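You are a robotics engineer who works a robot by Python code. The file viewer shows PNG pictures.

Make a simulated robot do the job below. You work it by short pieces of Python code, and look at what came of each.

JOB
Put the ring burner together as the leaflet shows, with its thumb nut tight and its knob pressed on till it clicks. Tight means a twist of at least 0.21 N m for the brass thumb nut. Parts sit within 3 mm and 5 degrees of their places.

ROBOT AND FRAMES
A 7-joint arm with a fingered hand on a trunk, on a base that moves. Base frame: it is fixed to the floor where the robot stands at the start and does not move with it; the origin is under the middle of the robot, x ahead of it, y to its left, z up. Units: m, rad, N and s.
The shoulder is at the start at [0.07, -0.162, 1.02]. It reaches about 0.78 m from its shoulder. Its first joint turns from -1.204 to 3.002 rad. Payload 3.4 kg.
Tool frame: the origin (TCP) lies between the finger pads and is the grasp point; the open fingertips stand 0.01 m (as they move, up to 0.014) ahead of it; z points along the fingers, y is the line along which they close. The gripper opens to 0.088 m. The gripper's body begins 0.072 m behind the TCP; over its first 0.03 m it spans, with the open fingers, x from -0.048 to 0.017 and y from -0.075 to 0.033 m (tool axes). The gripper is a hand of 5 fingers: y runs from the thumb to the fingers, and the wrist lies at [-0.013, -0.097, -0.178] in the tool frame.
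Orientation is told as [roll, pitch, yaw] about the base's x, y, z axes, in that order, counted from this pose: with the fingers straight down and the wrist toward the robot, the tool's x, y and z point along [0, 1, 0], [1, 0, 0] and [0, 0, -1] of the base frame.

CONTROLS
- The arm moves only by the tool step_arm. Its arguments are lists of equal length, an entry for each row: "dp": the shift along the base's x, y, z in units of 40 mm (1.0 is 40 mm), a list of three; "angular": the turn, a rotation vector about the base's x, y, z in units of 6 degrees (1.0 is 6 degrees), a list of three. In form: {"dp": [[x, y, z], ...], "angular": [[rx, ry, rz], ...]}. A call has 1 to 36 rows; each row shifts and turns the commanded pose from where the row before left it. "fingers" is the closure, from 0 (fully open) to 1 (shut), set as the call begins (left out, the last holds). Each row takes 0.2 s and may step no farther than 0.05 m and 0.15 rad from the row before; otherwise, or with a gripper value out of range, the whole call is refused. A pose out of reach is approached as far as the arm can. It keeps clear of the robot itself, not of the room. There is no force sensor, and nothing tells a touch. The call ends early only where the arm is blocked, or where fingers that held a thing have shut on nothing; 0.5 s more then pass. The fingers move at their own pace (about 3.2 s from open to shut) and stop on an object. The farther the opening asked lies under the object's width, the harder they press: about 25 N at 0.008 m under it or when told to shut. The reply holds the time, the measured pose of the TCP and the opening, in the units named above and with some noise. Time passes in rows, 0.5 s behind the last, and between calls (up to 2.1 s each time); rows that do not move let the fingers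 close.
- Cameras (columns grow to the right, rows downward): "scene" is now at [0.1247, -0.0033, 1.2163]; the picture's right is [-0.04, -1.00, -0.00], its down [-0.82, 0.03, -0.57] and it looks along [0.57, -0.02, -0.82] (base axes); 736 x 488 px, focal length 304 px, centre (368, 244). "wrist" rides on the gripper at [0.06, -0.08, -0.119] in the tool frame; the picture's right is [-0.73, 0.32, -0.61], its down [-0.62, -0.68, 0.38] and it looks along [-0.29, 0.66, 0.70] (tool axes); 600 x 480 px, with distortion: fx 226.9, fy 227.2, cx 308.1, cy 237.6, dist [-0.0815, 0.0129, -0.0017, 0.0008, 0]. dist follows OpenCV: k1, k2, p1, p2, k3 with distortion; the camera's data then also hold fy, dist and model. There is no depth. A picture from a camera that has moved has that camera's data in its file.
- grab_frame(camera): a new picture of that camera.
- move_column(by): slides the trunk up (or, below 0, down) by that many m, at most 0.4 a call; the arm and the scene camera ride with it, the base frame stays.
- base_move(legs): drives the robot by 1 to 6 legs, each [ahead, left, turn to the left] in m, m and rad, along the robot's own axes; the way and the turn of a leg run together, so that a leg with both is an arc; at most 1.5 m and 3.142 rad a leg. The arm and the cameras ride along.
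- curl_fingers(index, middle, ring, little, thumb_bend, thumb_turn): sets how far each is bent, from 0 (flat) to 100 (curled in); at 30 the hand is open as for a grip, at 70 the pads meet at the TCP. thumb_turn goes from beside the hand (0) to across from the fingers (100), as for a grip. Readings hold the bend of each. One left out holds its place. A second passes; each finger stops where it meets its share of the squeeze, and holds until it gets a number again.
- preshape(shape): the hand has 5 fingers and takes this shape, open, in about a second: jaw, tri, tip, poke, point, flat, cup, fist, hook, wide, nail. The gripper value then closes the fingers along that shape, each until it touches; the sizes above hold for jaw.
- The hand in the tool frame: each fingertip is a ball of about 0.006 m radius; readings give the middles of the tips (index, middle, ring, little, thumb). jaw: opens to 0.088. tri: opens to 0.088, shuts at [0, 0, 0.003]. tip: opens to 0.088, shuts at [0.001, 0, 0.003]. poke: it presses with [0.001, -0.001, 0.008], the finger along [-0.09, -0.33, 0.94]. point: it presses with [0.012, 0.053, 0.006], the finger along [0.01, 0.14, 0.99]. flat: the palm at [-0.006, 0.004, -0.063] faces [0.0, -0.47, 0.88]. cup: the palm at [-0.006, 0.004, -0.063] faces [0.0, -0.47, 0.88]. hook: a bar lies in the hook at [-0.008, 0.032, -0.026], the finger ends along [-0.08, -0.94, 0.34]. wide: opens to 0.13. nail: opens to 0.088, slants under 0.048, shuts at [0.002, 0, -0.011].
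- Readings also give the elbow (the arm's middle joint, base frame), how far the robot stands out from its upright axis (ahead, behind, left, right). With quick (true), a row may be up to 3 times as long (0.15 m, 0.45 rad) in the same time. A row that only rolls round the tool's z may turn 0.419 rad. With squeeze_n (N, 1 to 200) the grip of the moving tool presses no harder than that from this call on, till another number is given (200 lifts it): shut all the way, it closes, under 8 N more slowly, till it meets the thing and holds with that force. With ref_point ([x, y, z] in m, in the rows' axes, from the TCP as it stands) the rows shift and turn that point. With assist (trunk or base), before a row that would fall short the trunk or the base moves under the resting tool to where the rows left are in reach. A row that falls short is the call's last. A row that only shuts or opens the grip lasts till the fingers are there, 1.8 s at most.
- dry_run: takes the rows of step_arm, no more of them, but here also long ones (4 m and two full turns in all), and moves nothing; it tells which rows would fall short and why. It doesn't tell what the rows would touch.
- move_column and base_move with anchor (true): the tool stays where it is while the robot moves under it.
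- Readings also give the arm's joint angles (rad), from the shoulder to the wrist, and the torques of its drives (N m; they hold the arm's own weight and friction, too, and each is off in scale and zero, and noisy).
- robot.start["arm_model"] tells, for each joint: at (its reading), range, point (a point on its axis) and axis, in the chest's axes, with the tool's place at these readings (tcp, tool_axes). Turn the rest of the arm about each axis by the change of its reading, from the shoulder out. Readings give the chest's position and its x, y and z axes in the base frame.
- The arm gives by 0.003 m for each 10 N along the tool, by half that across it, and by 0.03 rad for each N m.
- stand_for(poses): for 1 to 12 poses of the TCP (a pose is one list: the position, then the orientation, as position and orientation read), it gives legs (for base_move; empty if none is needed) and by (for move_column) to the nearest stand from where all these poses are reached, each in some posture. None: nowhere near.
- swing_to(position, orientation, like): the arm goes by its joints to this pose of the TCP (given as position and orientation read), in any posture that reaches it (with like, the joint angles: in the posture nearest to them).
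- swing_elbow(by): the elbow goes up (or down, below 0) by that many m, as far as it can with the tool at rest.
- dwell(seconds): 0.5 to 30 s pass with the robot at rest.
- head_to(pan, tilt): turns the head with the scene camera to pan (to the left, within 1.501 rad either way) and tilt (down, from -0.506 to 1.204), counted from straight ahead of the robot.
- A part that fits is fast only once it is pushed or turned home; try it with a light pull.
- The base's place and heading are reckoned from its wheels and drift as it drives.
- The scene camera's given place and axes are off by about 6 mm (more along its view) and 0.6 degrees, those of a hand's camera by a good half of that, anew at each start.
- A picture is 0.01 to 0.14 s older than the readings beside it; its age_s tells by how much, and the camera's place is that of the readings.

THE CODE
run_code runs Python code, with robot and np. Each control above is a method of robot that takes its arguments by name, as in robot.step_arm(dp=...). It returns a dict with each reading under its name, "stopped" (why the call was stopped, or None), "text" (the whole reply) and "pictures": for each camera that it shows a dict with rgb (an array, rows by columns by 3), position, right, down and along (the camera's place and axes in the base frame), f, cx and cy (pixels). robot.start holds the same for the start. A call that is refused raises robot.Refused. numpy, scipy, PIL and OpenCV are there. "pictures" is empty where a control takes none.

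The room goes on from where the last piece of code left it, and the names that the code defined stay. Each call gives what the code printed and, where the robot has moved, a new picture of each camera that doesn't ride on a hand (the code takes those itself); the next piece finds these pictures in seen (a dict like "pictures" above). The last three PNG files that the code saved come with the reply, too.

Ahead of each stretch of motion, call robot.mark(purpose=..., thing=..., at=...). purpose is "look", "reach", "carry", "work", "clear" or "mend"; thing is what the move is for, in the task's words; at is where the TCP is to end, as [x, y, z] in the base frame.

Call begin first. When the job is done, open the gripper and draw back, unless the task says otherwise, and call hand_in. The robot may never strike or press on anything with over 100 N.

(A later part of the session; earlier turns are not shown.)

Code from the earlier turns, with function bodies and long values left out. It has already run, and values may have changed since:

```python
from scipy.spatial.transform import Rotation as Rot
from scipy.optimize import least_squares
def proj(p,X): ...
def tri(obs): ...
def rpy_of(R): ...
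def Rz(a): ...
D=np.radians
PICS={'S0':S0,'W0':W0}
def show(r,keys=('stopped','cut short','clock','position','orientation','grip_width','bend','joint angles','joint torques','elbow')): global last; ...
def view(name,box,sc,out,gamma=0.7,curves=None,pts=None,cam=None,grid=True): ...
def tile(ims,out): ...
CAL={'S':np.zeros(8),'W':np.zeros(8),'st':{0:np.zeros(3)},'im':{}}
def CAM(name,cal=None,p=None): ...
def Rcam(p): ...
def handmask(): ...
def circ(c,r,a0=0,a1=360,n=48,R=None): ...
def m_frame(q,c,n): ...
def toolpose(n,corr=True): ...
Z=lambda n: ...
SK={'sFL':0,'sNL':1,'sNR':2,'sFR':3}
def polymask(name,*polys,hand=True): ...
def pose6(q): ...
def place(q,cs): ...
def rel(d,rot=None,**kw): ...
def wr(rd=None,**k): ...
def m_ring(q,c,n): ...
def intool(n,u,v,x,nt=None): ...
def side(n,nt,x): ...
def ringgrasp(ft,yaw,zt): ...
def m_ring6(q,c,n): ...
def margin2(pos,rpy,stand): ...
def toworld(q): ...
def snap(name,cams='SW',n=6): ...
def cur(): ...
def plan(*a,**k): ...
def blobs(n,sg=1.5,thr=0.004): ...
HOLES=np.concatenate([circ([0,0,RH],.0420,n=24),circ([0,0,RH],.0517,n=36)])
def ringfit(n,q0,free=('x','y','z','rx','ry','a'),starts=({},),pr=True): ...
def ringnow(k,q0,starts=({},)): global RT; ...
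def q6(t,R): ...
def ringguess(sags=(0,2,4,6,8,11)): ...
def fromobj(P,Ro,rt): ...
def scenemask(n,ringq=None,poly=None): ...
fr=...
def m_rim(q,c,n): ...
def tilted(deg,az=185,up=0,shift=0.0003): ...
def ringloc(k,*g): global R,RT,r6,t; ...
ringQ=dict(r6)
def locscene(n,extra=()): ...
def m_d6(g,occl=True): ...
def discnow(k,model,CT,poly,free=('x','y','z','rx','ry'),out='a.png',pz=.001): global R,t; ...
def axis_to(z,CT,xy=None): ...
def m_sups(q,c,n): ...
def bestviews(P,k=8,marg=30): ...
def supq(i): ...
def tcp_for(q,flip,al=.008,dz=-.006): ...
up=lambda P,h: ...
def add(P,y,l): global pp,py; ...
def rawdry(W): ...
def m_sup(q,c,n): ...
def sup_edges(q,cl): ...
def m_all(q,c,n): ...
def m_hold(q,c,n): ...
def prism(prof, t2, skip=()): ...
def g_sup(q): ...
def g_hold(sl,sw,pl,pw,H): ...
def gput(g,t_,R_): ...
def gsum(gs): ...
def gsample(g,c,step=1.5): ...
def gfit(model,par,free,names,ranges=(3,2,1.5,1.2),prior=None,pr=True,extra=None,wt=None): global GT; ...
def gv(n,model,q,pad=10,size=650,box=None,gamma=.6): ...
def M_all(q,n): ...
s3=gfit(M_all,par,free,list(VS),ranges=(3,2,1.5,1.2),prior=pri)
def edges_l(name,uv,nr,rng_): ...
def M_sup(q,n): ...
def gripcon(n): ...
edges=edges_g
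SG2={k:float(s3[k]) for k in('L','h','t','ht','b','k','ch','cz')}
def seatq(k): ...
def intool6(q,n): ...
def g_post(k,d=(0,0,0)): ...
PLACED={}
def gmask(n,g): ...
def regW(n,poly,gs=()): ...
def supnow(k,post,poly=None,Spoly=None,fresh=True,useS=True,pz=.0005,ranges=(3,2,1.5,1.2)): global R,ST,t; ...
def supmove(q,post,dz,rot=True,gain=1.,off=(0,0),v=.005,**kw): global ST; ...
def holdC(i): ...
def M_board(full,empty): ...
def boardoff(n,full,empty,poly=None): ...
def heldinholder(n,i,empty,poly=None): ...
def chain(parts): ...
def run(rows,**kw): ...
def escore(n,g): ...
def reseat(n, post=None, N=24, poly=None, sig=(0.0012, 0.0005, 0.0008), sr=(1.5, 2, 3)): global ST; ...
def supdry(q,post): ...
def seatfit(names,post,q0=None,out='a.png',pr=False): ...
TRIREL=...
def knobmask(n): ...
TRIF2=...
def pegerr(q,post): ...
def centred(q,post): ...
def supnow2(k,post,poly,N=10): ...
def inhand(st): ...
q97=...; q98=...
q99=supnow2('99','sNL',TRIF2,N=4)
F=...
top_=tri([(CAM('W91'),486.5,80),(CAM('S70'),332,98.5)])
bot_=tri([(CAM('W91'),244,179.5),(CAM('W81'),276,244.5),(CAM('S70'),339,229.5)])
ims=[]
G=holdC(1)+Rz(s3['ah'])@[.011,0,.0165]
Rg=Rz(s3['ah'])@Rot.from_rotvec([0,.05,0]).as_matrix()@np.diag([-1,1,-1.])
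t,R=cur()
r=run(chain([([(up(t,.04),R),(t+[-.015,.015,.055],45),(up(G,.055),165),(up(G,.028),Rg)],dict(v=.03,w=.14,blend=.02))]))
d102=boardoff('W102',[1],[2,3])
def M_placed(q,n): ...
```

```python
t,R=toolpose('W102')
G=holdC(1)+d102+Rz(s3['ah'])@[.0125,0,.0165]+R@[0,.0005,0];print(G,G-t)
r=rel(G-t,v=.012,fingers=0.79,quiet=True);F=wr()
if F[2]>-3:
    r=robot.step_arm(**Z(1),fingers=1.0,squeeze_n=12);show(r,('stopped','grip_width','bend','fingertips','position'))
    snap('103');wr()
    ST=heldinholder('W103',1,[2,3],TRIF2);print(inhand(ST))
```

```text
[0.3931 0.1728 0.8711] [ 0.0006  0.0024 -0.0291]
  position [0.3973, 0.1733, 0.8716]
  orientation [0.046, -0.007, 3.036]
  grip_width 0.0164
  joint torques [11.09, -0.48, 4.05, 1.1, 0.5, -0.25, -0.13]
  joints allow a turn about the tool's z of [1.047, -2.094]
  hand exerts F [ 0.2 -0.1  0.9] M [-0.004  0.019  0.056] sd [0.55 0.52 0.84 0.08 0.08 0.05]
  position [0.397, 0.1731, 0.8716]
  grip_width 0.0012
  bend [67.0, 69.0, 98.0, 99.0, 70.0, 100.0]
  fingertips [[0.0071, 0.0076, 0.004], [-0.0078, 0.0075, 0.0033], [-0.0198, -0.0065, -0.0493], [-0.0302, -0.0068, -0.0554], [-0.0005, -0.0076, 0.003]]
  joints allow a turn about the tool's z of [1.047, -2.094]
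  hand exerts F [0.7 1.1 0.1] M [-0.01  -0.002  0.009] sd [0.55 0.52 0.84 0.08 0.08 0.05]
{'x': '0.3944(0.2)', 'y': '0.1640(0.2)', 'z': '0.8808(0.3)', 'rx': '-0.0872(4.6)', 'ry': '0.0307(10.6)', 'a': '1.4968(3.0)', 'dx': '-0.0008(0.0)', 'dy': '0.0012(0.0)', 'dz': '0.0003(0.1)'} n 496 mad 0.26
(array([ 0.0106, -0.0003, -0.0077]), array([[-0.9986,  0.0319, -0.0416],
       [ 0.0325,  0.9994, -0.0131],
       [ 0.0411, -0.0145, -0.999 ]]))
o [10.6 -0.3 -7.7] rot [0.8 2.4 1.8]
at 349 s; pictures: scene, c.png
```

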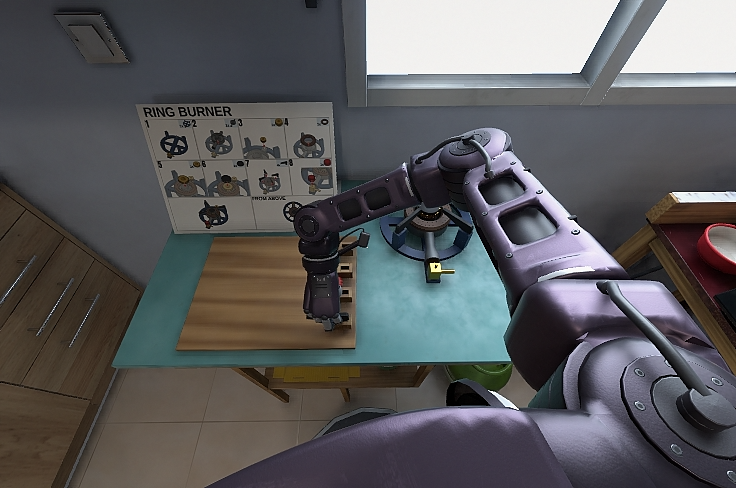

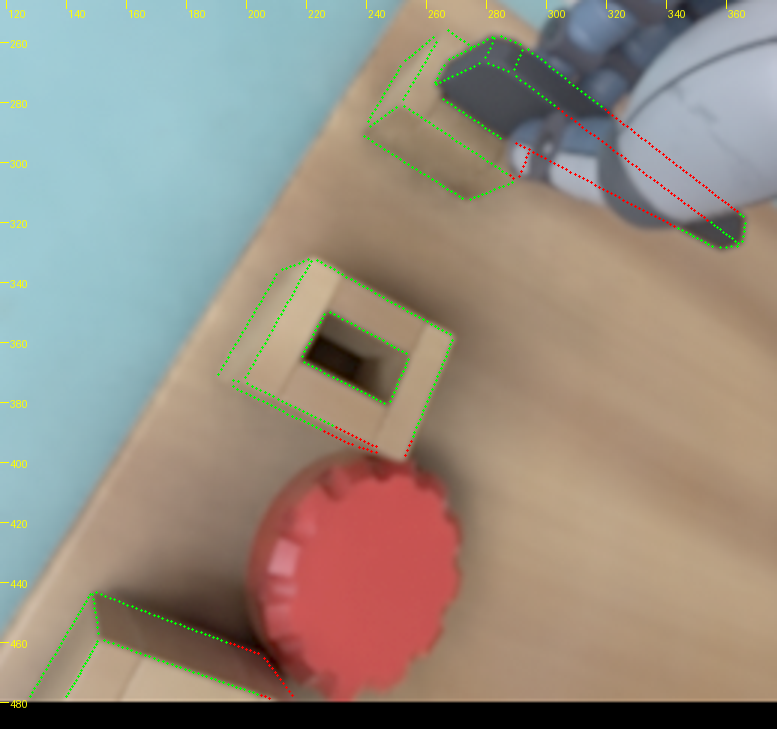

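```python
Ps,Rs_=pose6(seatq('sFL'));Pt,Rt=fromobj(Ps,Rs_,ST);print(Pt,np.degrees(rpy_of(Rt)))
robot.mark(purpose='carry',thing='pan support',at=Pt.tolist())
t,R=cur();A_=t+[.02,-.01,.085];B_=up(Pt,.07)
r=run(chain([([(up(t,.004),R)],dict(v=.004,ease=False)),([(up(t,.034),R)],dict(v=.0101,ease=False)),([(A_,157),(up((A_+B_)/2,.012),55),(B_,Rz(D(6))@Rt),(up(Pt,.032),Rt)],dict(v=.03,w=.145,blend=.02))]))
if r and not r['stopped']:
    snap('104');t,R=toolpose('W104');regW('W104',TRIF2,[M_sup(dict(SG2,**q6(t+R@ST[0],R@ST[1])),0)]);ST0=ST;reseat('W104','sFL')
    q104=supnow('104','sFL',poly=TRIF2,fresh=False,useS=False,pz=.0002,ranges=(1.5,1.2));print(inhand(ST),last['fingertips'])
    view('W104',(0,0,600,480),2,'b.png')
```

```text
[ 0.7238 -0.008   0.9043] [ -2.3826   0.7521 -53.0275]
35 every row is in reach
  clock 357.6
  position [0.722, -0.011, 0.9348]
  orientation [-0.039, 0.022, -0.922]
  grip_width 0.0012
  bend [67.0, 68.0, 100.0, 100.0, 70.0, 100.0]
  joint angles [1.497, 0.492, -2.0, 0.976, 1.129, -1.281, 1.82]
  joint torques [14.78, 0.6, 3.17, -0.98, -0.39, -0.12, -0.11]
  elbow [0.4523, -0.0703, 1.2147]
  joints allow a turn about the tool's z of [0.349, -1.222]
[np.float64(0.59), np.float64(0.59), np.float64(0.59), np.float64(0.59), np.float64(0.59), np.float64(0.59), np.float64(0.59), np.float64(0.59)] grip shift [-0.331  -0.2246  0.6679]
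{'x': '0.7308(0.1)', 'y': '-0.0022(0.2)', 'z': '0.9411(0.2)', 'rx': '0.0436(4.8)', 'ry': '0.0585(4.1)', 'a': '-2.4203(2.9)', 'px': '0.0000(0.1)', 'py': '0.0001(0.1)', 'sx': '0.0000(1.0)', 'sy': '0.0000(1.0)'} n 215 mad 0.18
corr [-0.      0.0002  0.0002  0.0001 -0.0004  0.0026]
peg end in slot axes mm [ 3.1658 -3.4807  6.3204] origin [ 1.9947 -0.1087 29.5087] rot deg [-4.0654 -0.9555  2.421 ] grip shift mm [-0.0418 -0.0313  0.0399]
o [10.5  0.1 -6.8] rot [-2.7  1.1  3.8] [[0.0071, 0.0076, 0.004], [-0.0078, 0.0075, 0.0033], [-0.0205, -0.004, -0.0559], [-0.0311, -0.0044, -0.0591], [-0.0006, -0.0082, 0.0029]]
at 358 s; pictures: scene, a.png, b.png
```

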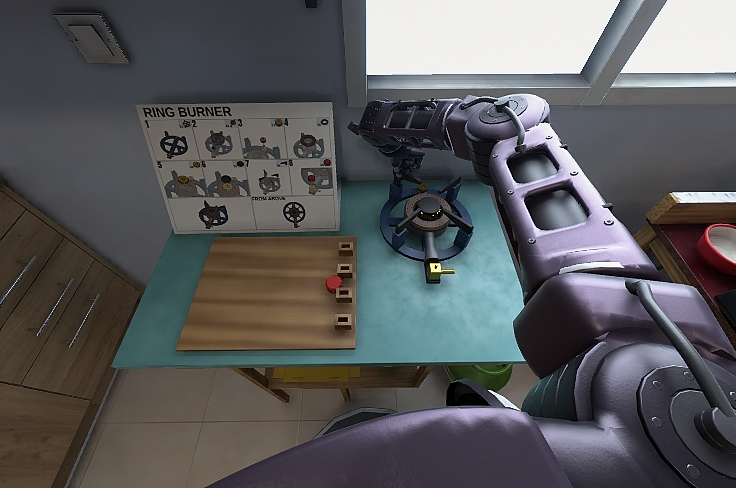

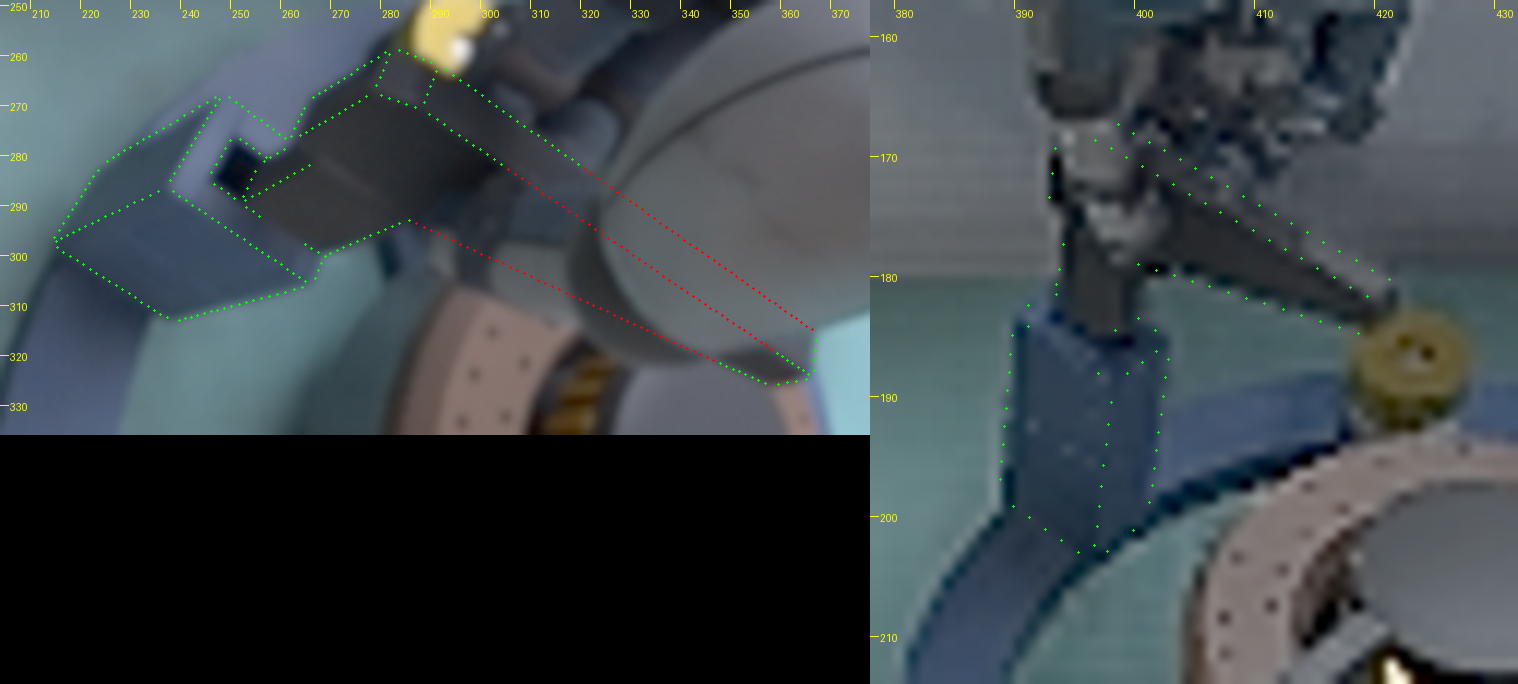

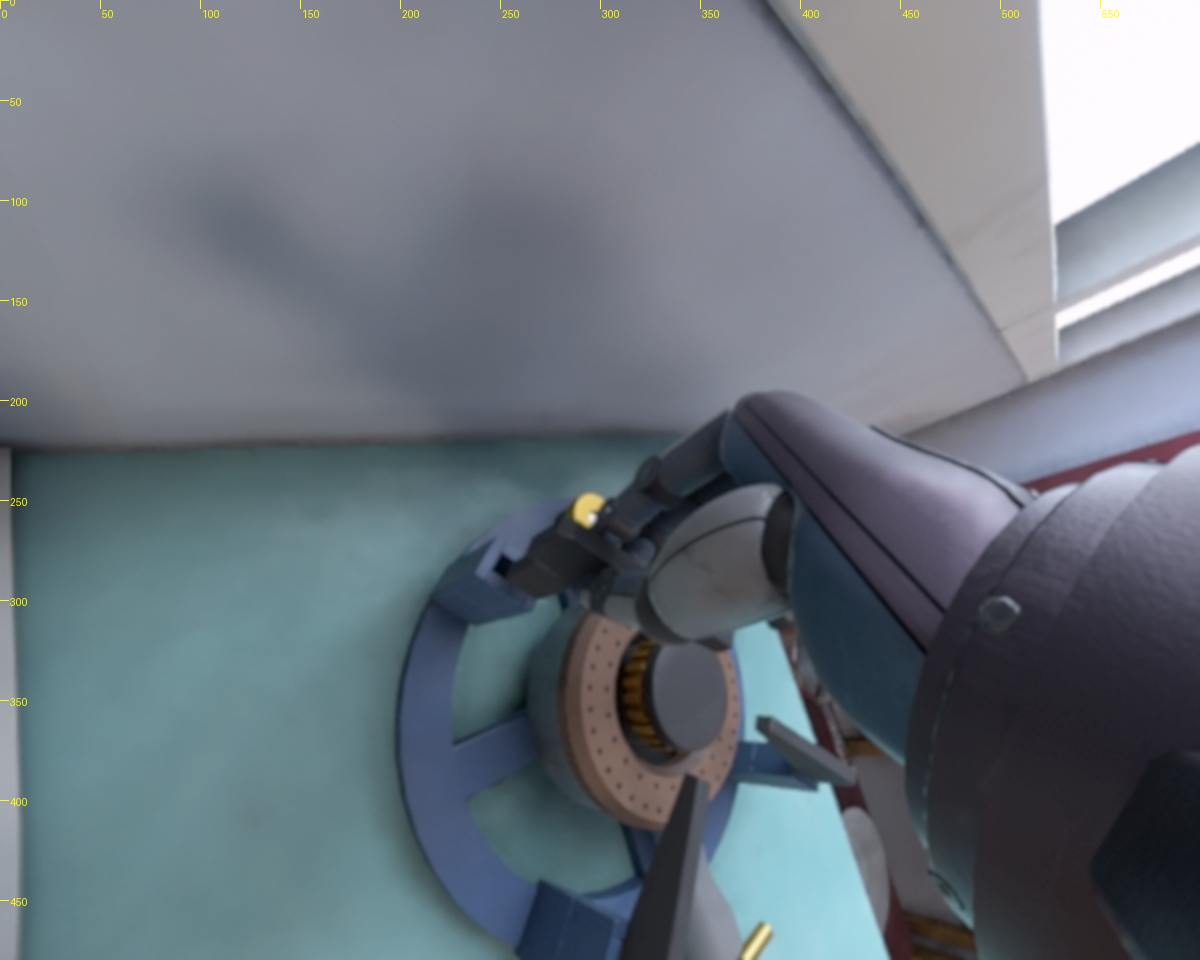

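```python
def depthfix(st,ymid,wt=.7):
    cam=np.array([.06,-.08,-.119]);nrm=st[1][:,1];d=st[0]-cam;s_=(nrm@(np.array([0,ymid,.003])-st[0]))/(nrm@d);print('shift along view',s_*d*1e3);return (st[0]+wt*s_*d,st[1])
ft=np.array(last['fingertips']);ST=depthfix(intool6(q104,'W104'),((ft[0,1]+ft[1,1])/2+ft[4,1])/2)
qs=supnow('104','sFL',poly=TRIF2,fresh=False,useS=True,Spoly=[(388,155),(425,155),(425,172),(412,174),(403,168),(403,178),(397,180),(393,172)],pz=.001,ranges=(2,1.5,1.2))
q104=supnow('104','sFL',poly=TRIF2,fresh=False,useS=False,pz=.0001,ranges=(2,1.5,1.2));print(inhand(intool6(q104,'W104')))
lastW='W104'
if supdry(q104,'sFL'):
    r=supmove(q104,'sFL',-.0045,v=.003,w=.06);print(last['joint angles'],last['fingertips']);q105=supnow('105','sFL',poly=TRIF2,useS=False,pz=.0001);F=wr();print(inhand(intool6(q105,'W105')))
```

```text
shift along view [ 0.4017 -0.6502 -0.9112]
{'x': '0.7309(0.1)', 'y': '-0.0021(0.3)', 'z': '0.9411(0.4)', 'rx': '0.0406(4.9)', 'ry': '0.0616(4.9)', 'a': '-2.4217(3.4)', 'px': '0.0000(0.1)', 'py': '0.0001(0.1)', 'sx': '0.0005(0.4)', 'sy': '-0.0002(0.3)'} n 290 mad 0.18
corr [-0.      0.0002  0.0002  0.0001 -0.0004  0.0026]
peg end in slot axes mm [ 3.1826 -3.501   6.3124] origin [ 1.8051 -0.1464 29.4964] rot deg [-4.0485 -1.2054  2.3391] grip shift mm [-0.1674 -0.4236  0.5742]
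{'x': '0.7308(0.1)', 'y': '-0.0018(0.1)', 'z': '0.9417(0.1)', 'rx': '0.0438(5.4)', 'ry': '0.0569(3.9)', 'a': '-2.4183(3.0)', 'px': '0.0000(0.1)', 'py': '0.0001(0.1)', 'sx': '0.0000(1.0)', 'sy': '0.0000(1.0)'} n 219 mad 0.2
corr [-0.      0.0002  0.0002  0.0001 -0.0004  0.0026]
peg end in slot axes mm [ 2.8227 -3.8508  6.9505] origin [ 1.7139 -0.5178 30.143 ] rot deg [-4.0187 -0.8779  2.5356] grip shift mm [-0.0312 -0.0639  0.014 ]
o [10.7 -0.3 -7.4] rot [-2.7  1.2  3.9]
9 every row is in reach
fingertips at the last pose, as now bent (base frame): [[0.732, -0.013, 0.898], [0.72, -0.022, 0.899], [0.701, -0.017, 0.956], [0.693, -0.022, 0.96], [0.716, -0.005, 0.898]]
move [ 1.9863  0.9224 -4.5462]
  position [0.7232, -0.0103, 0.9316]
  orientation [-0.015, -0.048, -0.969]
  grip_width 0.0012
  joint torques [14.31, -0.12, 2.88, -1.2, -0.54, -0.29, -0.04]
  joints allow a turn about the tool's z of [0.349, -1.222]
[1.487, 0.471, -2.021, 0.984, 1.073, -1.307, 1.929] [[0.0071, 0.0076, 0.004], [-0.0078, 0.0075, 0.0033], [-0.0205, -0.004, -0.0559], [-0.0311, -0.0044, -0.0591], [-0.0006, -0.0082, 0.0029]]
{'x': '0.7324(0.1)', 'y': '-0.0011(0.1)', 'z': '0.9408(0.1)', 'rx': '0.0059(4.4)', 'ry': '0.0015(4.0)', 'a': '-2.4678(3.1)', 'px': '0.0005(0.1)', 'py': '-0.0006(0.1)', 'sx': '0.0000(1.0)', 'sy': '0.0000(1.0)'} n 220 mad 0.18
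corr [ 0.     -0.0008  0.0013  0.0007 -0.0039  0.0023]
peg end in slot axes mm [ 0.1478 -1.1135  5.9167] origin [-0.0318 -0.8446 29.2368] rot deg [-0.3197  0.1432 -0.2287] grip shift mm [0.0695 0.0728 0.0481]
  hand exerts F [ 0.4 -0.6  1.1] M [-0.009  0.008 -0.036] sd [0.68 0.52 0.91 0.08 0.08 0.06]
o [10.9 -0.3 -7.3] rot [-3.1  1.   3.9]
at 359 s; pictures: scene, a.png
```

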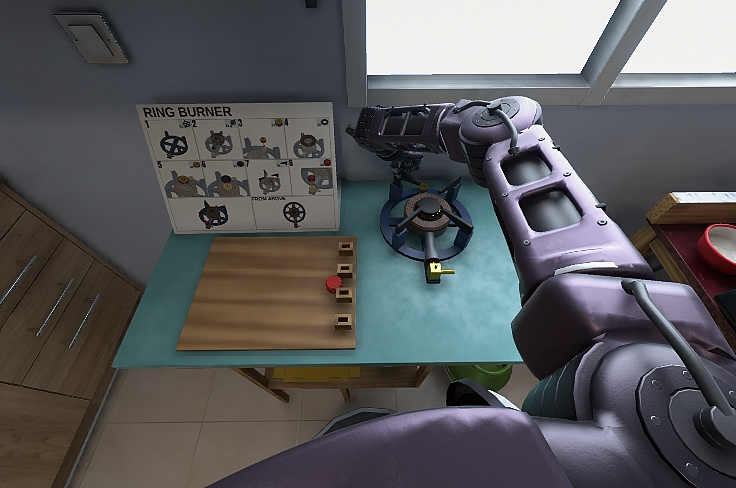

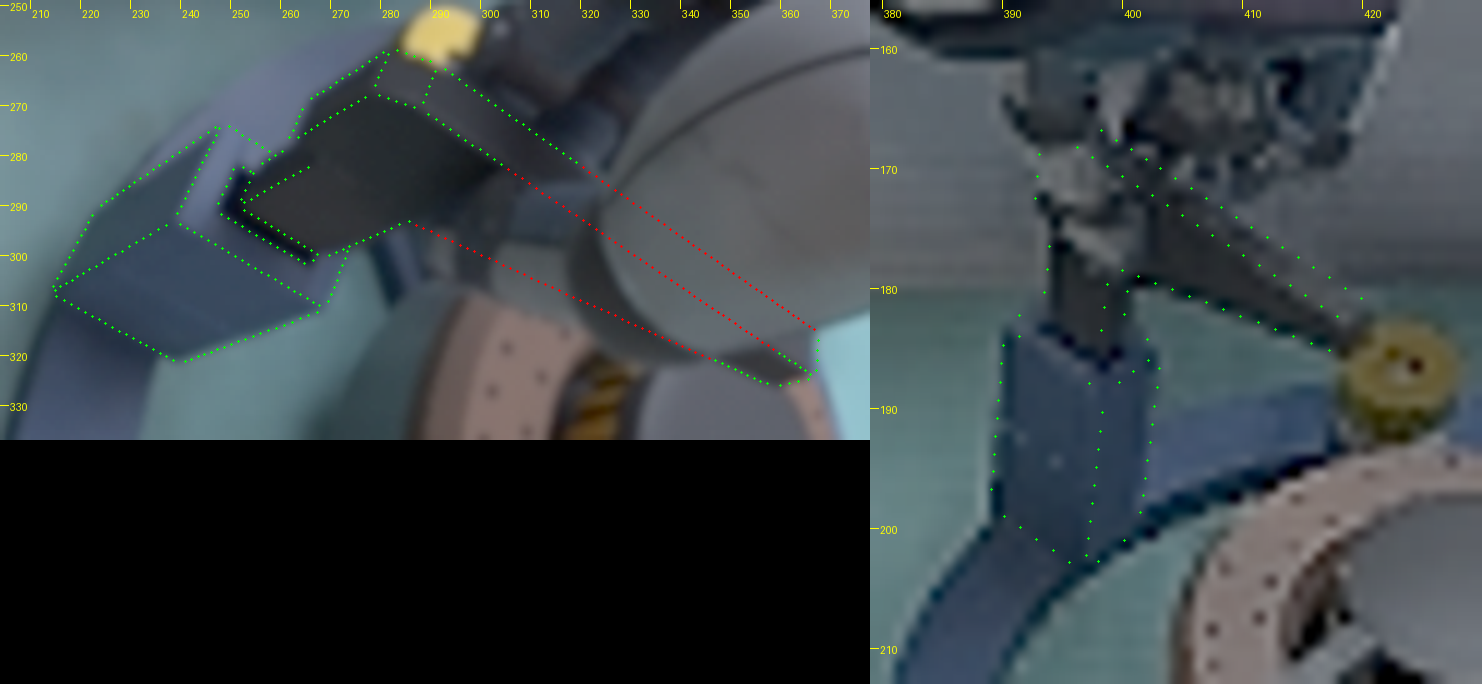

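```python
print(toolpose('W104',False)[0],toolpose('W105',False)[0],last['chest position'],PICS['W104']['rd']['chest position'])
n='W105';view(n,(150,220,450,480),4,'a.png',curves=m_frame(fr,CAM(n),n),gamma=.5)
n='W104';view(n,(150,220,450,480),4,'b.png',curves=m_frame(fr,CAM(n),n),gamma=.5)
```

```text
[ 0.7218 -0.0088  0.9346] [ 0.7231 -0.0072  0.9325] [0.0474, 0.1308, 1.2499] [0.0474, 0.1306, 1.2499]
at 359 s; pictures: a.png, b.png
```

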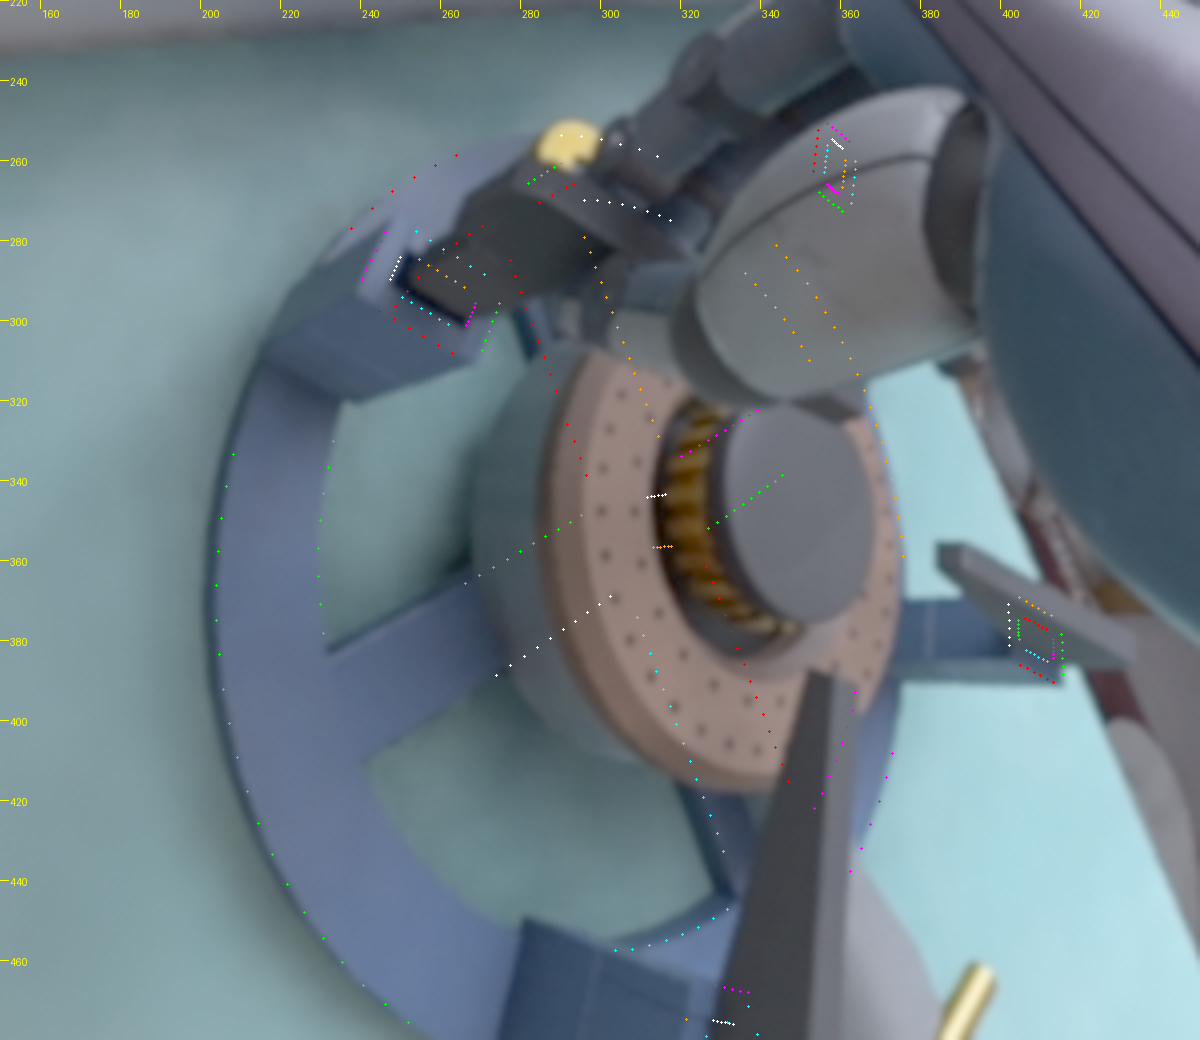

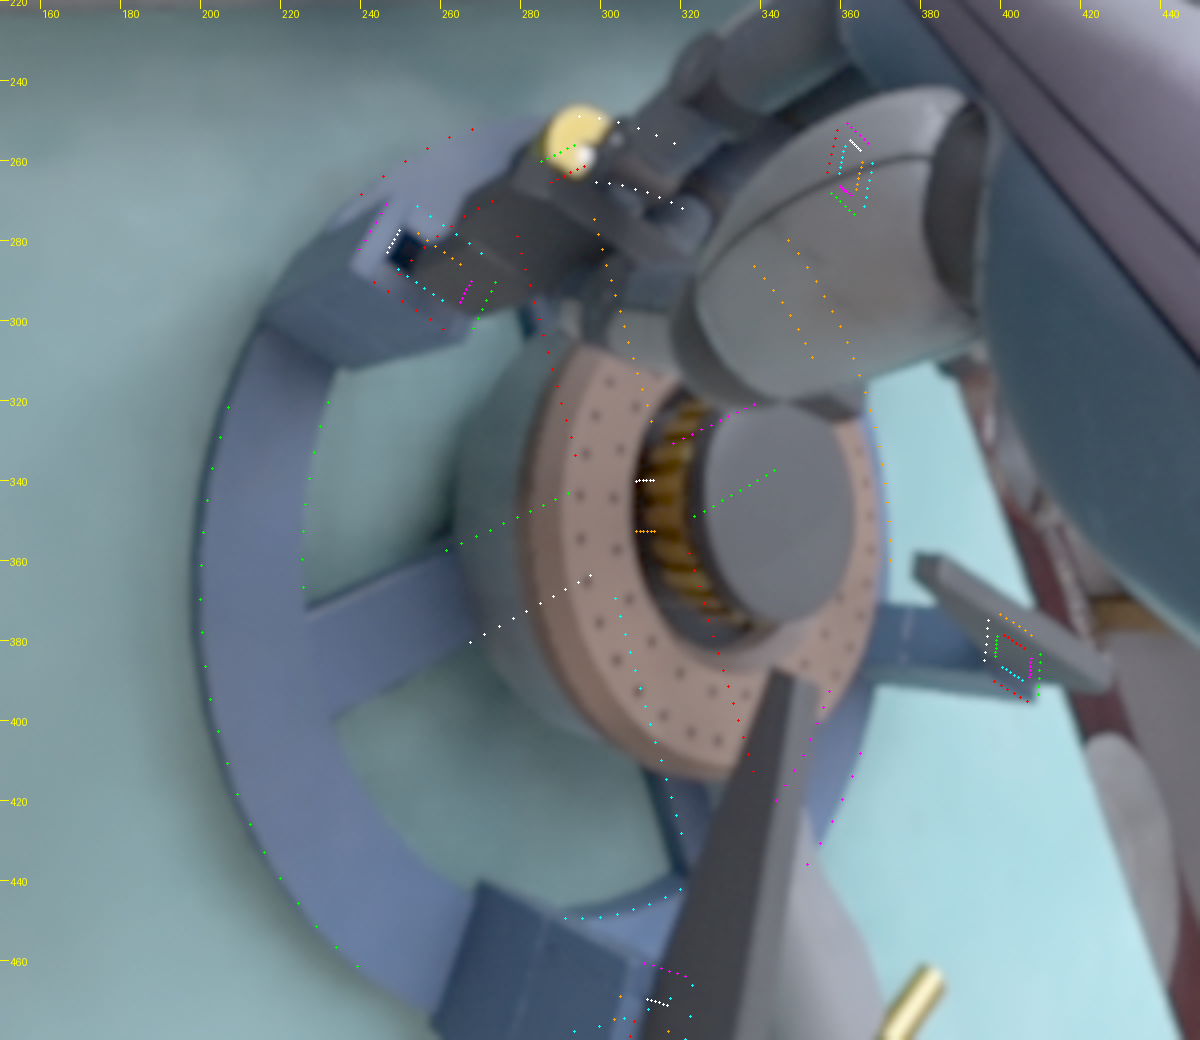

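```python
regW0=regW
def regW(n,poly,gs=(),pr=False):
    regW0(n,poly,gs);c0=CAM(n);e0=CAL['im'][n].copy()
    scenemask(n,ringQ,poly);PICS[n]['mask']&=handmask()
    for g in list(gs)+[M_sup(v,n) for v in PLACED.values()]:gmask(n,g)
    mF=PICS[n]['mask'].copy();polymask(n,poly)
    for g in list(gs)+[M_sup(v,n) for v in PLACED.values()]:gmask(n,g)
    mP=PICS[n]['mask'].copy();B=blobs(n);H3=place(ringQ,[HOLES])[0]
    G_=gsum([g_post(k) for k in SK]);cv=m_frame(fr,c0,n)[:20];e=e0.copy()
    def cam(e): CAL['im'][n]=e;return CAM(n)
    for rg in(2.5,1.8,1.2):
        c=cam(e);uvs=[proj(c,x) for x in cv];tg=np.concatenate([np.gradient(u,axis=0) for u in uvs]);n1=np.c_[tg[:,1],-tg[:,0]];n1/=np.linalg.norm(n1,axis=1)[:,None]
        PICS[n]['mask']=mF;e1,k1=edges(n,np.concatenate(uvs),n1,rg)
        idx,f_,uv,n2=gsample(G_,c,2.5);X2=G_[0][idx,0]+f_[:,None]*(G_[0][idx,1]-G_[0][idx,0]);e2,k2=edges(n,uv,n2,rg)
        X=np.r_[np.concatenate(cv)[k1],X2[k2]];E_=np.r_[e1[k1],e2[k2]];N_=np.r_[n1[k1],n2[k2]]
        d=np.linalg.norm(proj(c,H3)[:,None]-B[None],axis=2);j=d.argmin(0);k=d.min(0)<rg
        def f(e):
            c=cam(e);return np.r_[((proj(c,X)-E_)*N_).sum(1),1.5*(proj(c,H3)[j[k]]-B[k]).ravel(),e/[.001,.001,.001,.003,.003,.003]*.4]
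        so=least_squares(f,e,loss='cauchy',f_scale=.4,x_scale=1e-3);e=so.x
    cam(e);polymask(n,poly,hand=False)
    if pr:print(n,'old',e0,'new',e,'edges',len(X),'holes',k.sum(),'mad',np.median(np.abs(so.fun)).round(2))
for n,q_ in(('W97',q97),('W104',q104),('W105',q105)):
    regW(n,TRIF2,[M_sup(q_,0)],pr=True);print(toolpose(n)[0]);ringfit(n,ringQ,free=('x','y','z','a'))
print(ringQ)
q105=supnow('105','sFL',poly=TRIF2,fresh=False,useS=False,pz=.0001)
```

```text
W97 old [-0.0005 -0.0005  0.0004  0.0003  0.0007  0.0023] new [-0.0004 -0.0003  0.0005 -0.0013  0.0019  0.0033] edges 119 holes 13 mad 0.19
[0.587  0.0086 0.9301]
W97 {'x': 0.6483, 'y': -0.0691, 'z': 0.8609, 'rx': 0.0009, 'ry': 0.0047, 'a': 0.5161} n 15 med 0.12
W104 old [-0.      0.0002  0.0002  0.0001 -0.0004  0.0026] new [ 0.001  -0.0003 -0.0009 -0.0003  0.0011 -0.0019] edges 139 holes 17 mad 0.3
[ 0.7225 -0.0092  0.9337]
W104 {'x': 0.6474, 'y': -0.0687, 'z': 0.8609, 'rx': 0.0009, 'ry': 0.0047, 'a': 0.519} n 26 med 0.31
W105 old [ 0.0004 -0.0009  0.0009  0.0009 -0.0025  0.0006] new [ 0.0023 -0.0039 -0.0003  0.0127  0.0079  0.0002] edges 124 holes 17 mad 0.29
[ 0.7245 -0.0096  0.9309]
W105 {'x': 0.6474, 'y': -0.069, 'z': 0.8605, 'rx': 0.0009, 'ry': 0.0047, 'a': 0.5175} n 27 med 0.27
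{'x': np.float64(0.648006186817985), 'y': np.float64(-0.06867805811010559), 'z': np.float64(0.8610823571647224), 'rx': np.float64(0.0008523909734811772), 'ry': np.float64(0.0047263975394217705), 'a': np.float64(0.5217234478695326)}
{'x': '0.7332(0.1)', 'y': '-0.0029(0.1)', 'z': '0.9380(0.1)', 'rx': '0.0178(4.4)', 'ry': '0.0142(4.0)', 'a': '-2.4701(3.1)', 'px': '0.0005(0.1)', 'py': '-0.0003(0.1)', 'sx': '0.0000(1.0)', 'sy': '0.0000(1.0)'} n 221 mad 0.25
corr [ 0.0023 -0.0038 -0.0003  0.0125  0.0081 -0.    ]
peg end in slot axes mm [0.943  0.2315 3.0812] origin [ 0.6471  1.3243 26.389 ] rot deg [-1.3023  0.0008 -0.369 ] grip shift mm [0.0689 0.1033 0.0484]
at 359 s; pictures: a.png
```

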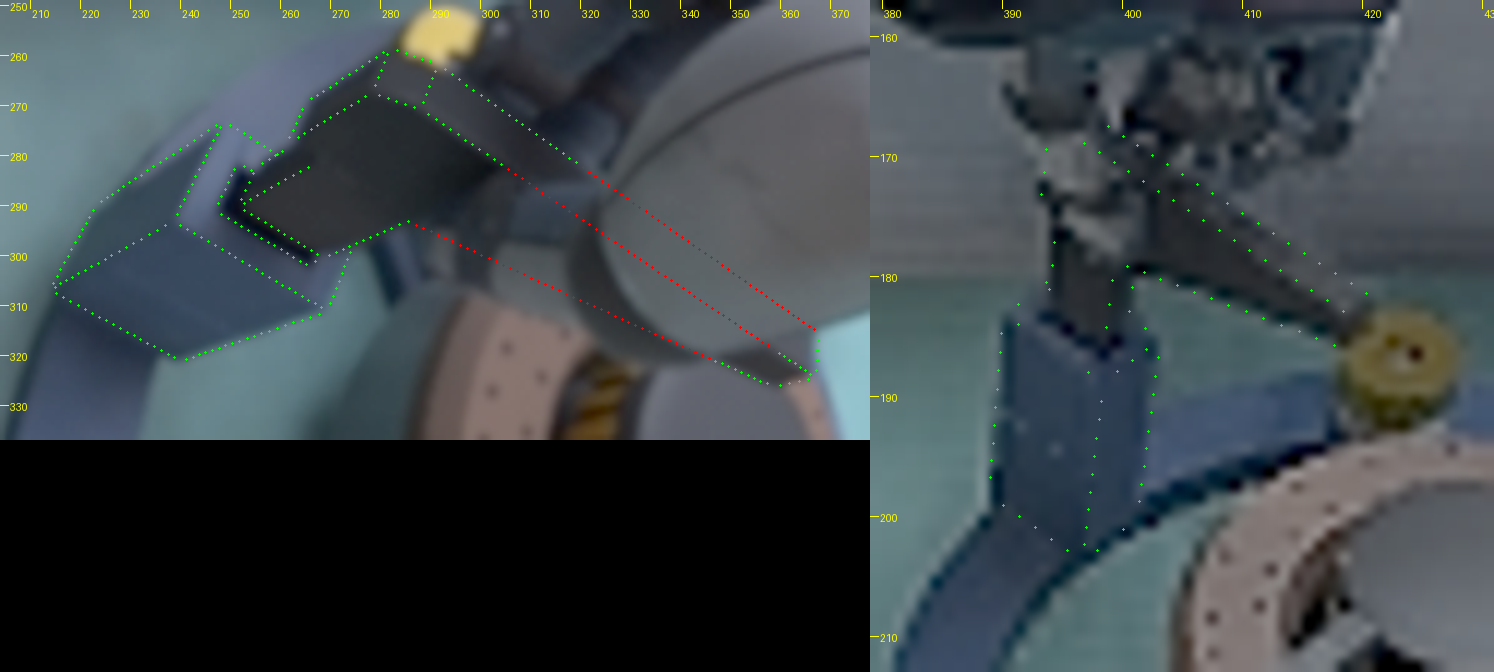

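```python
for n in('W74','W75','W84','W97','W104','W105'):
    sv=CAL['im'].pop(n);z0_=toolpose(n)[0][2];qq=ringfit(n,ringQ,free=('x','y','z','a'));CAL['im'][n]=sv
    print('   raw z %.4f read %.4f ring-based %.4f registered %.4f'%(z0_,PICS[n]['rd']['position'][2],z0_+ringQ['z']-qq['z'],toolpose(n)[0][2]))
```

```text
W74 {'x': 0.6467, 'y': -0.0687, 'z': 0.8613, 'rx': 0.0009, 'ry': 0.0047, 'a': 0.5215} n 52 med 0.2
   raw z 0.9382 read 0.9375 ring-based 0.9380 registered 0.9379
W75 {'x': 0.6484, 'y': -0.0681, 'z': 0.861, 'rx': 0.0009, 'ry': 0.0047, 'a': 0.5227} n 55 med 0.22
   raw z 0.9297 read 0.9294 ring-based 0.9297 registered 0.9294
W84 {'x': 0.6482, 'y': -0.0693, 'z': 0.8594, 'rx': 0.0009, 'ry': 0.0047, 'a': 0.5195} n 57 med 0.25
   raw z 0.9284 read 0.9301 ring-based 0.9301 registered 0.9298
W97 {'x': 0.6487, 'y': -0.0692, 'z': 0.8605, 'rx': 0.0009, 'ry': 0.0047, 'a': 0.5122} n 15 med 0.14
   raw z 0.9298 read 0.9301 ring-based 0.9303 registered 0.9301
W104 {'x': 0.6469, 'y': -0.0685, 'z': 0.8616, 'rx': 0.0009, 'ry': 0.0047, 'a': 0.5208} n 26 med 0.32
   raw z 0.9346 read 0.9348 ring-based 0.9341 registered 0.9337
W105 {'x': 0.6466, 'y': -0.067, 'z': 0.8623, 'rx': 0.0009, 'ry': 0.0047, 'a': 0.5154} n 26 med 0.4
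   raw z 0.9325 read 0.9316 ring-based 0.9313 registered 0.9309
at 359 s; pictures: none, as the robot has not moved
```

```python
def regW(n,poly,gs=(),pr=False):
    # camera turn from the arm's reading, its place from the ring's holes
    CAL['im'].pop(n,None);polymask(n,poly);qq=ringfit(n,ringQ,free=('x','y','z','a'),pr=False)
    CAL['im'][n]=np.r_[[ringQ[k]-qq[k] for k in 'xyz'],0,0,0];polymask(n,poly,hand=False)
r=supmove(q105,'sFL',-.0075,rot=False,off=(.0002,.0002),v=.003);q106=supnow('106','sFL',poly=TRIF2,useS=False,pz=.0003);F=wr();print(inhand(intool6(q106,'W106')))
```

```text
move [ 0.559   0.4904 -7.5   ]
  position [0.7231, -0.01, 0.9245]
  orientation [-0.017, -0.048, -0.969]
  grip_width 0.0
  joint torques [14.26, -0.29, 3.05, -1.06, -0.48, -0.08, -0.07]
  joints allow a turn about the tool's z of [0.349, -1.222]
{'x': '0.7346(0.1)', 'y': '-0.0004(0.2)', 'z': '0.9319(0.3)', 'rx': '-0.0002(9.2)', 'ry': '-0.0015(6.1)', 'a': '-2.4710(4.1)', 'px': '0.0013(0.1)', 'py': '0.0001(0.1)', 'sx': '0.0000(1.0)', 'sy': '0.0000(1.0)'} n 212 mad 0.18
corr [ 0.0008 -0.0001 -0.0001  0.      0.      0.    ]
peg end in slot axes mm [-0.9032  0.0796 -2.9631] origin [-1.1541  0.0307 20.3573] rot deg [ 0.0608  0.0588 -0.4131] grip shift mm [ 0.2627 -0.0801  0.2158]
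  hand exerts F [0.7 0.1 0.7] M [0.006 0.02  0.016] sd [0.69 0.52 0.93 0.08 0.08 0.06]
o [11.1 -0.4 -7.1] rot [-2.6  1.   3.8]
at 360 s; pictures: scene, a.png
```

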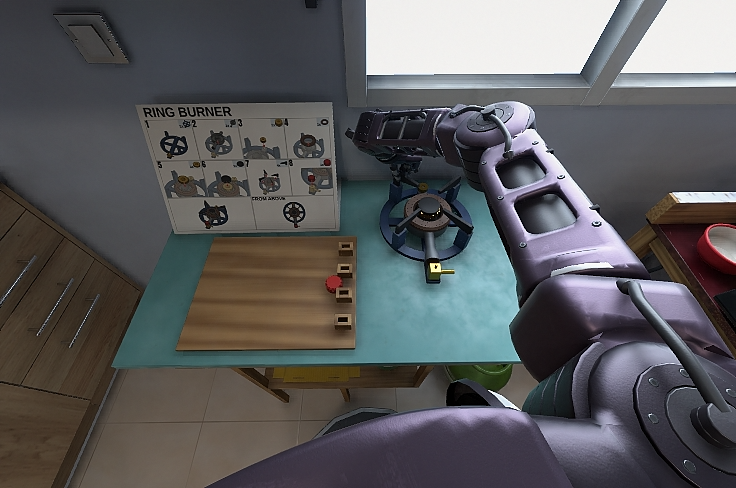

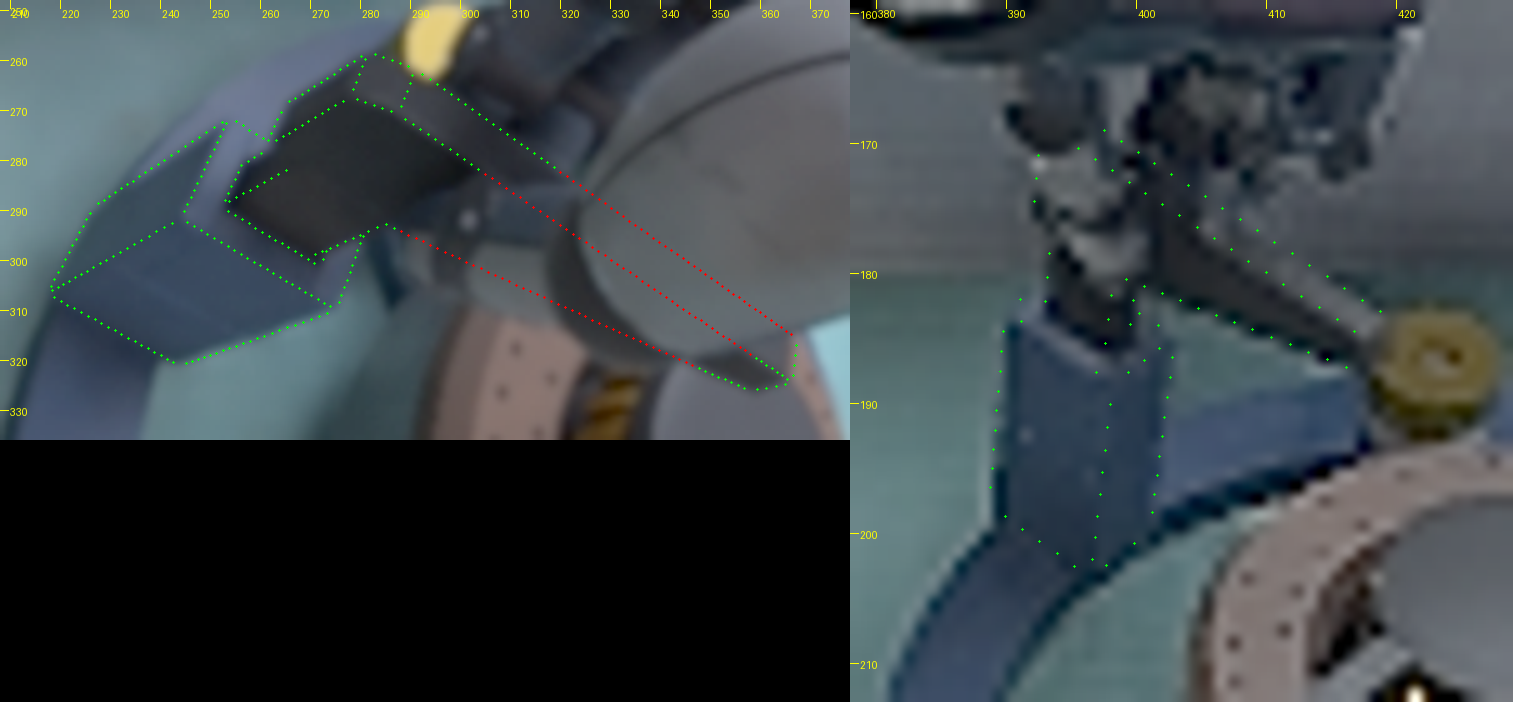

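```python
dz=.9105-q106['z']-.0022
robot.mark(purpose='work',thing='pan support',at=up(cur()[0],dz).tolist())
r=supmove(q106,'sFL',dz,rot=False,gain=.8,v=.005);q107=supnow('107','sFL',poly=TRIF2,useS=False,pz=.001);F=wr();seatfit(['W107'],'sFL',q107,out='b.png')
```

```text
move [ -0.6028  -0.4034 -23.624 ]
  position [0.7223, -0.0104, 0.9029]
  orientation [-0.015, -0.048, -0.969]
  grip_width 0.0002
  joint torques [12.41, 0.7, 2.29, -0.76, -0.15, -0.08, -0.14]
  joints allow a turn about the tool's z of [0.349, -1.222]
{'x': '0.7351(0.2)', 'y': '-0.0007(0.4)', 'z': '0.9101(0.6)', 'rx': '0.0295(14.2)', 'ry': '0.0192(12.9)', 'a': '-2.4809(5.2)', 'px': '0.0017(0.1)', 'py': '0.0001(0.1)', 'sx': '0.0000(1.0)', 'sy': '0.0000(1.0)'} n 164 mad 0.25
corr [0.0028 0.0002 0.     0.     0.     0.    ]
peg end in slot axes mm [ -0.9203  -1.4084 -24.7817] origin [-1.0478  0.2772 -1.4904] rot deg [-2.008   0.1885 -0.9947] grip shift mm [ 0.2471 -0.048   0.4172]
  hand exerts F [ 0.3 -0.5 -2.6] M [0.026 0.026 0.054] sd [0.7  0.52 0.96 0.08 0.08 0.06]
sFL ['W107'] origin mm [-0.8176  0.806  -1.9313] rot deg [-1.161  -0.5406 -1.5144]
at 362 s; pictures: scene, a.png, b.png
```

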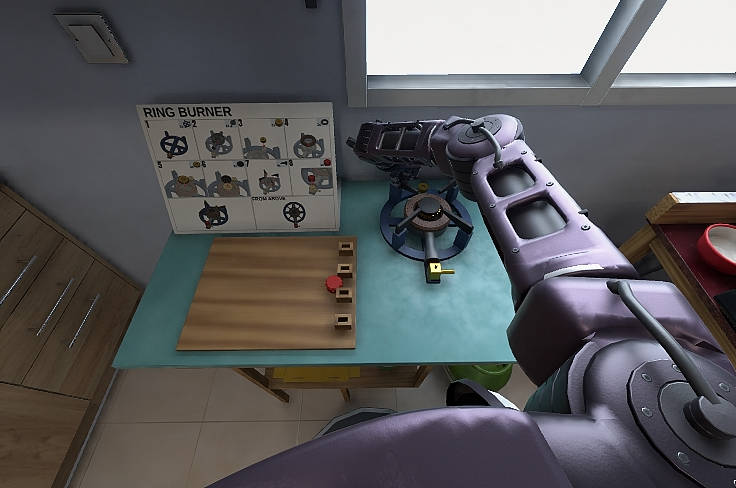

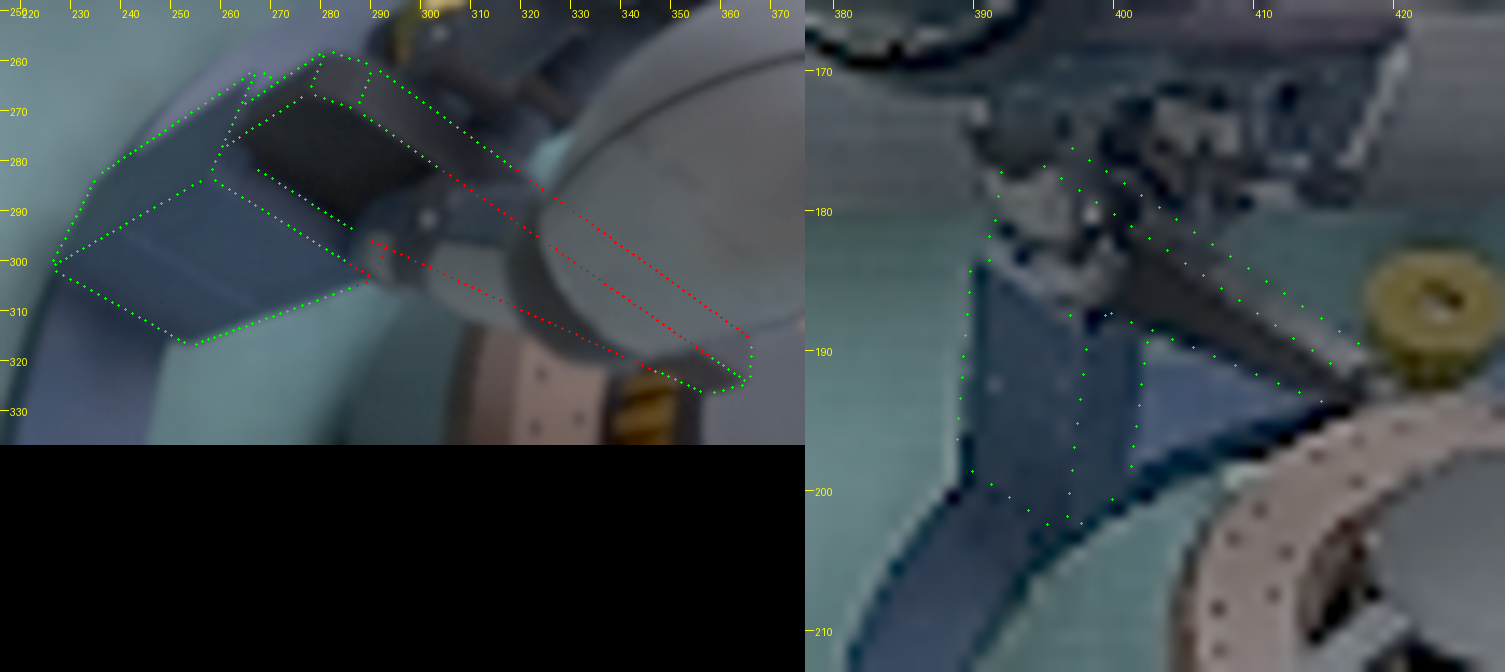

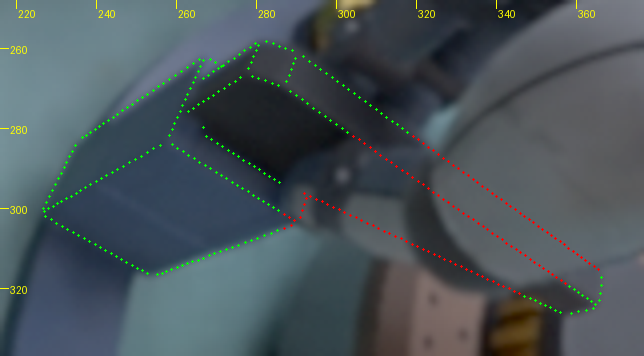

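```python
t,R=cur();robot.mark(purpose='clear',thing='pan support',at=up(t,.04).tolist())
r=robot.step_arm(**Z(1),fingers=0.72);show(r,('stopped','grip_width','position'))
snap('108');PLACED['sFL']=dict(seatq('sFL'),z=.9105);regW('W108',TRIREL);qq=seatfit(['W108'],'sFL',out='c.png')
SP0=np.array([.491,-.052,.875]);bv=bestviews(SP0,40,marg=12);print([(d,n) for d,n,uv in bv])
def vsp(n,h=30,sc=9,P=None,**k):
    u,v=proj(CAM(n),SP0 if P is None else P)[0].astype(int);return view(n,(u-h,v-h,u+h,v+h),sc,None,**k)
tile([vsp(n) for n in('W53','W91','W100')],'a.png');tile([vsp(n) for n in('W70','W71','W72')],'b.png')
```

```text
position [0.7236, -0.0098, 0.9011]
  grip_width 0.0263
  joints allow a turn about the tool's z of [0.349, -1.222]
sFL ['W108'] origin mm [-1.2887  0.3107 -0.7464] rot deg [-0.35   -1.2408 -2.8381]
[(0.1, 'W56'), (0.103, 'W55'), (0.103, 'W57'), (0.107, 'W94'), (0.107, 'W95'), (0.107, 'W96'), (0.107, 'W96a'), (0.107, 'W96b'), (0.109, 'W53'), (0.113, 'W54'), (0.115, 'W58'), (0.117, 'W91'), (0.229, 'W71'), (0.242, 'W73'), (0.288, 'W7'), (0.289, 'W8')]
at 363 s; pictures: scene, c.png, a.png, b.png
```

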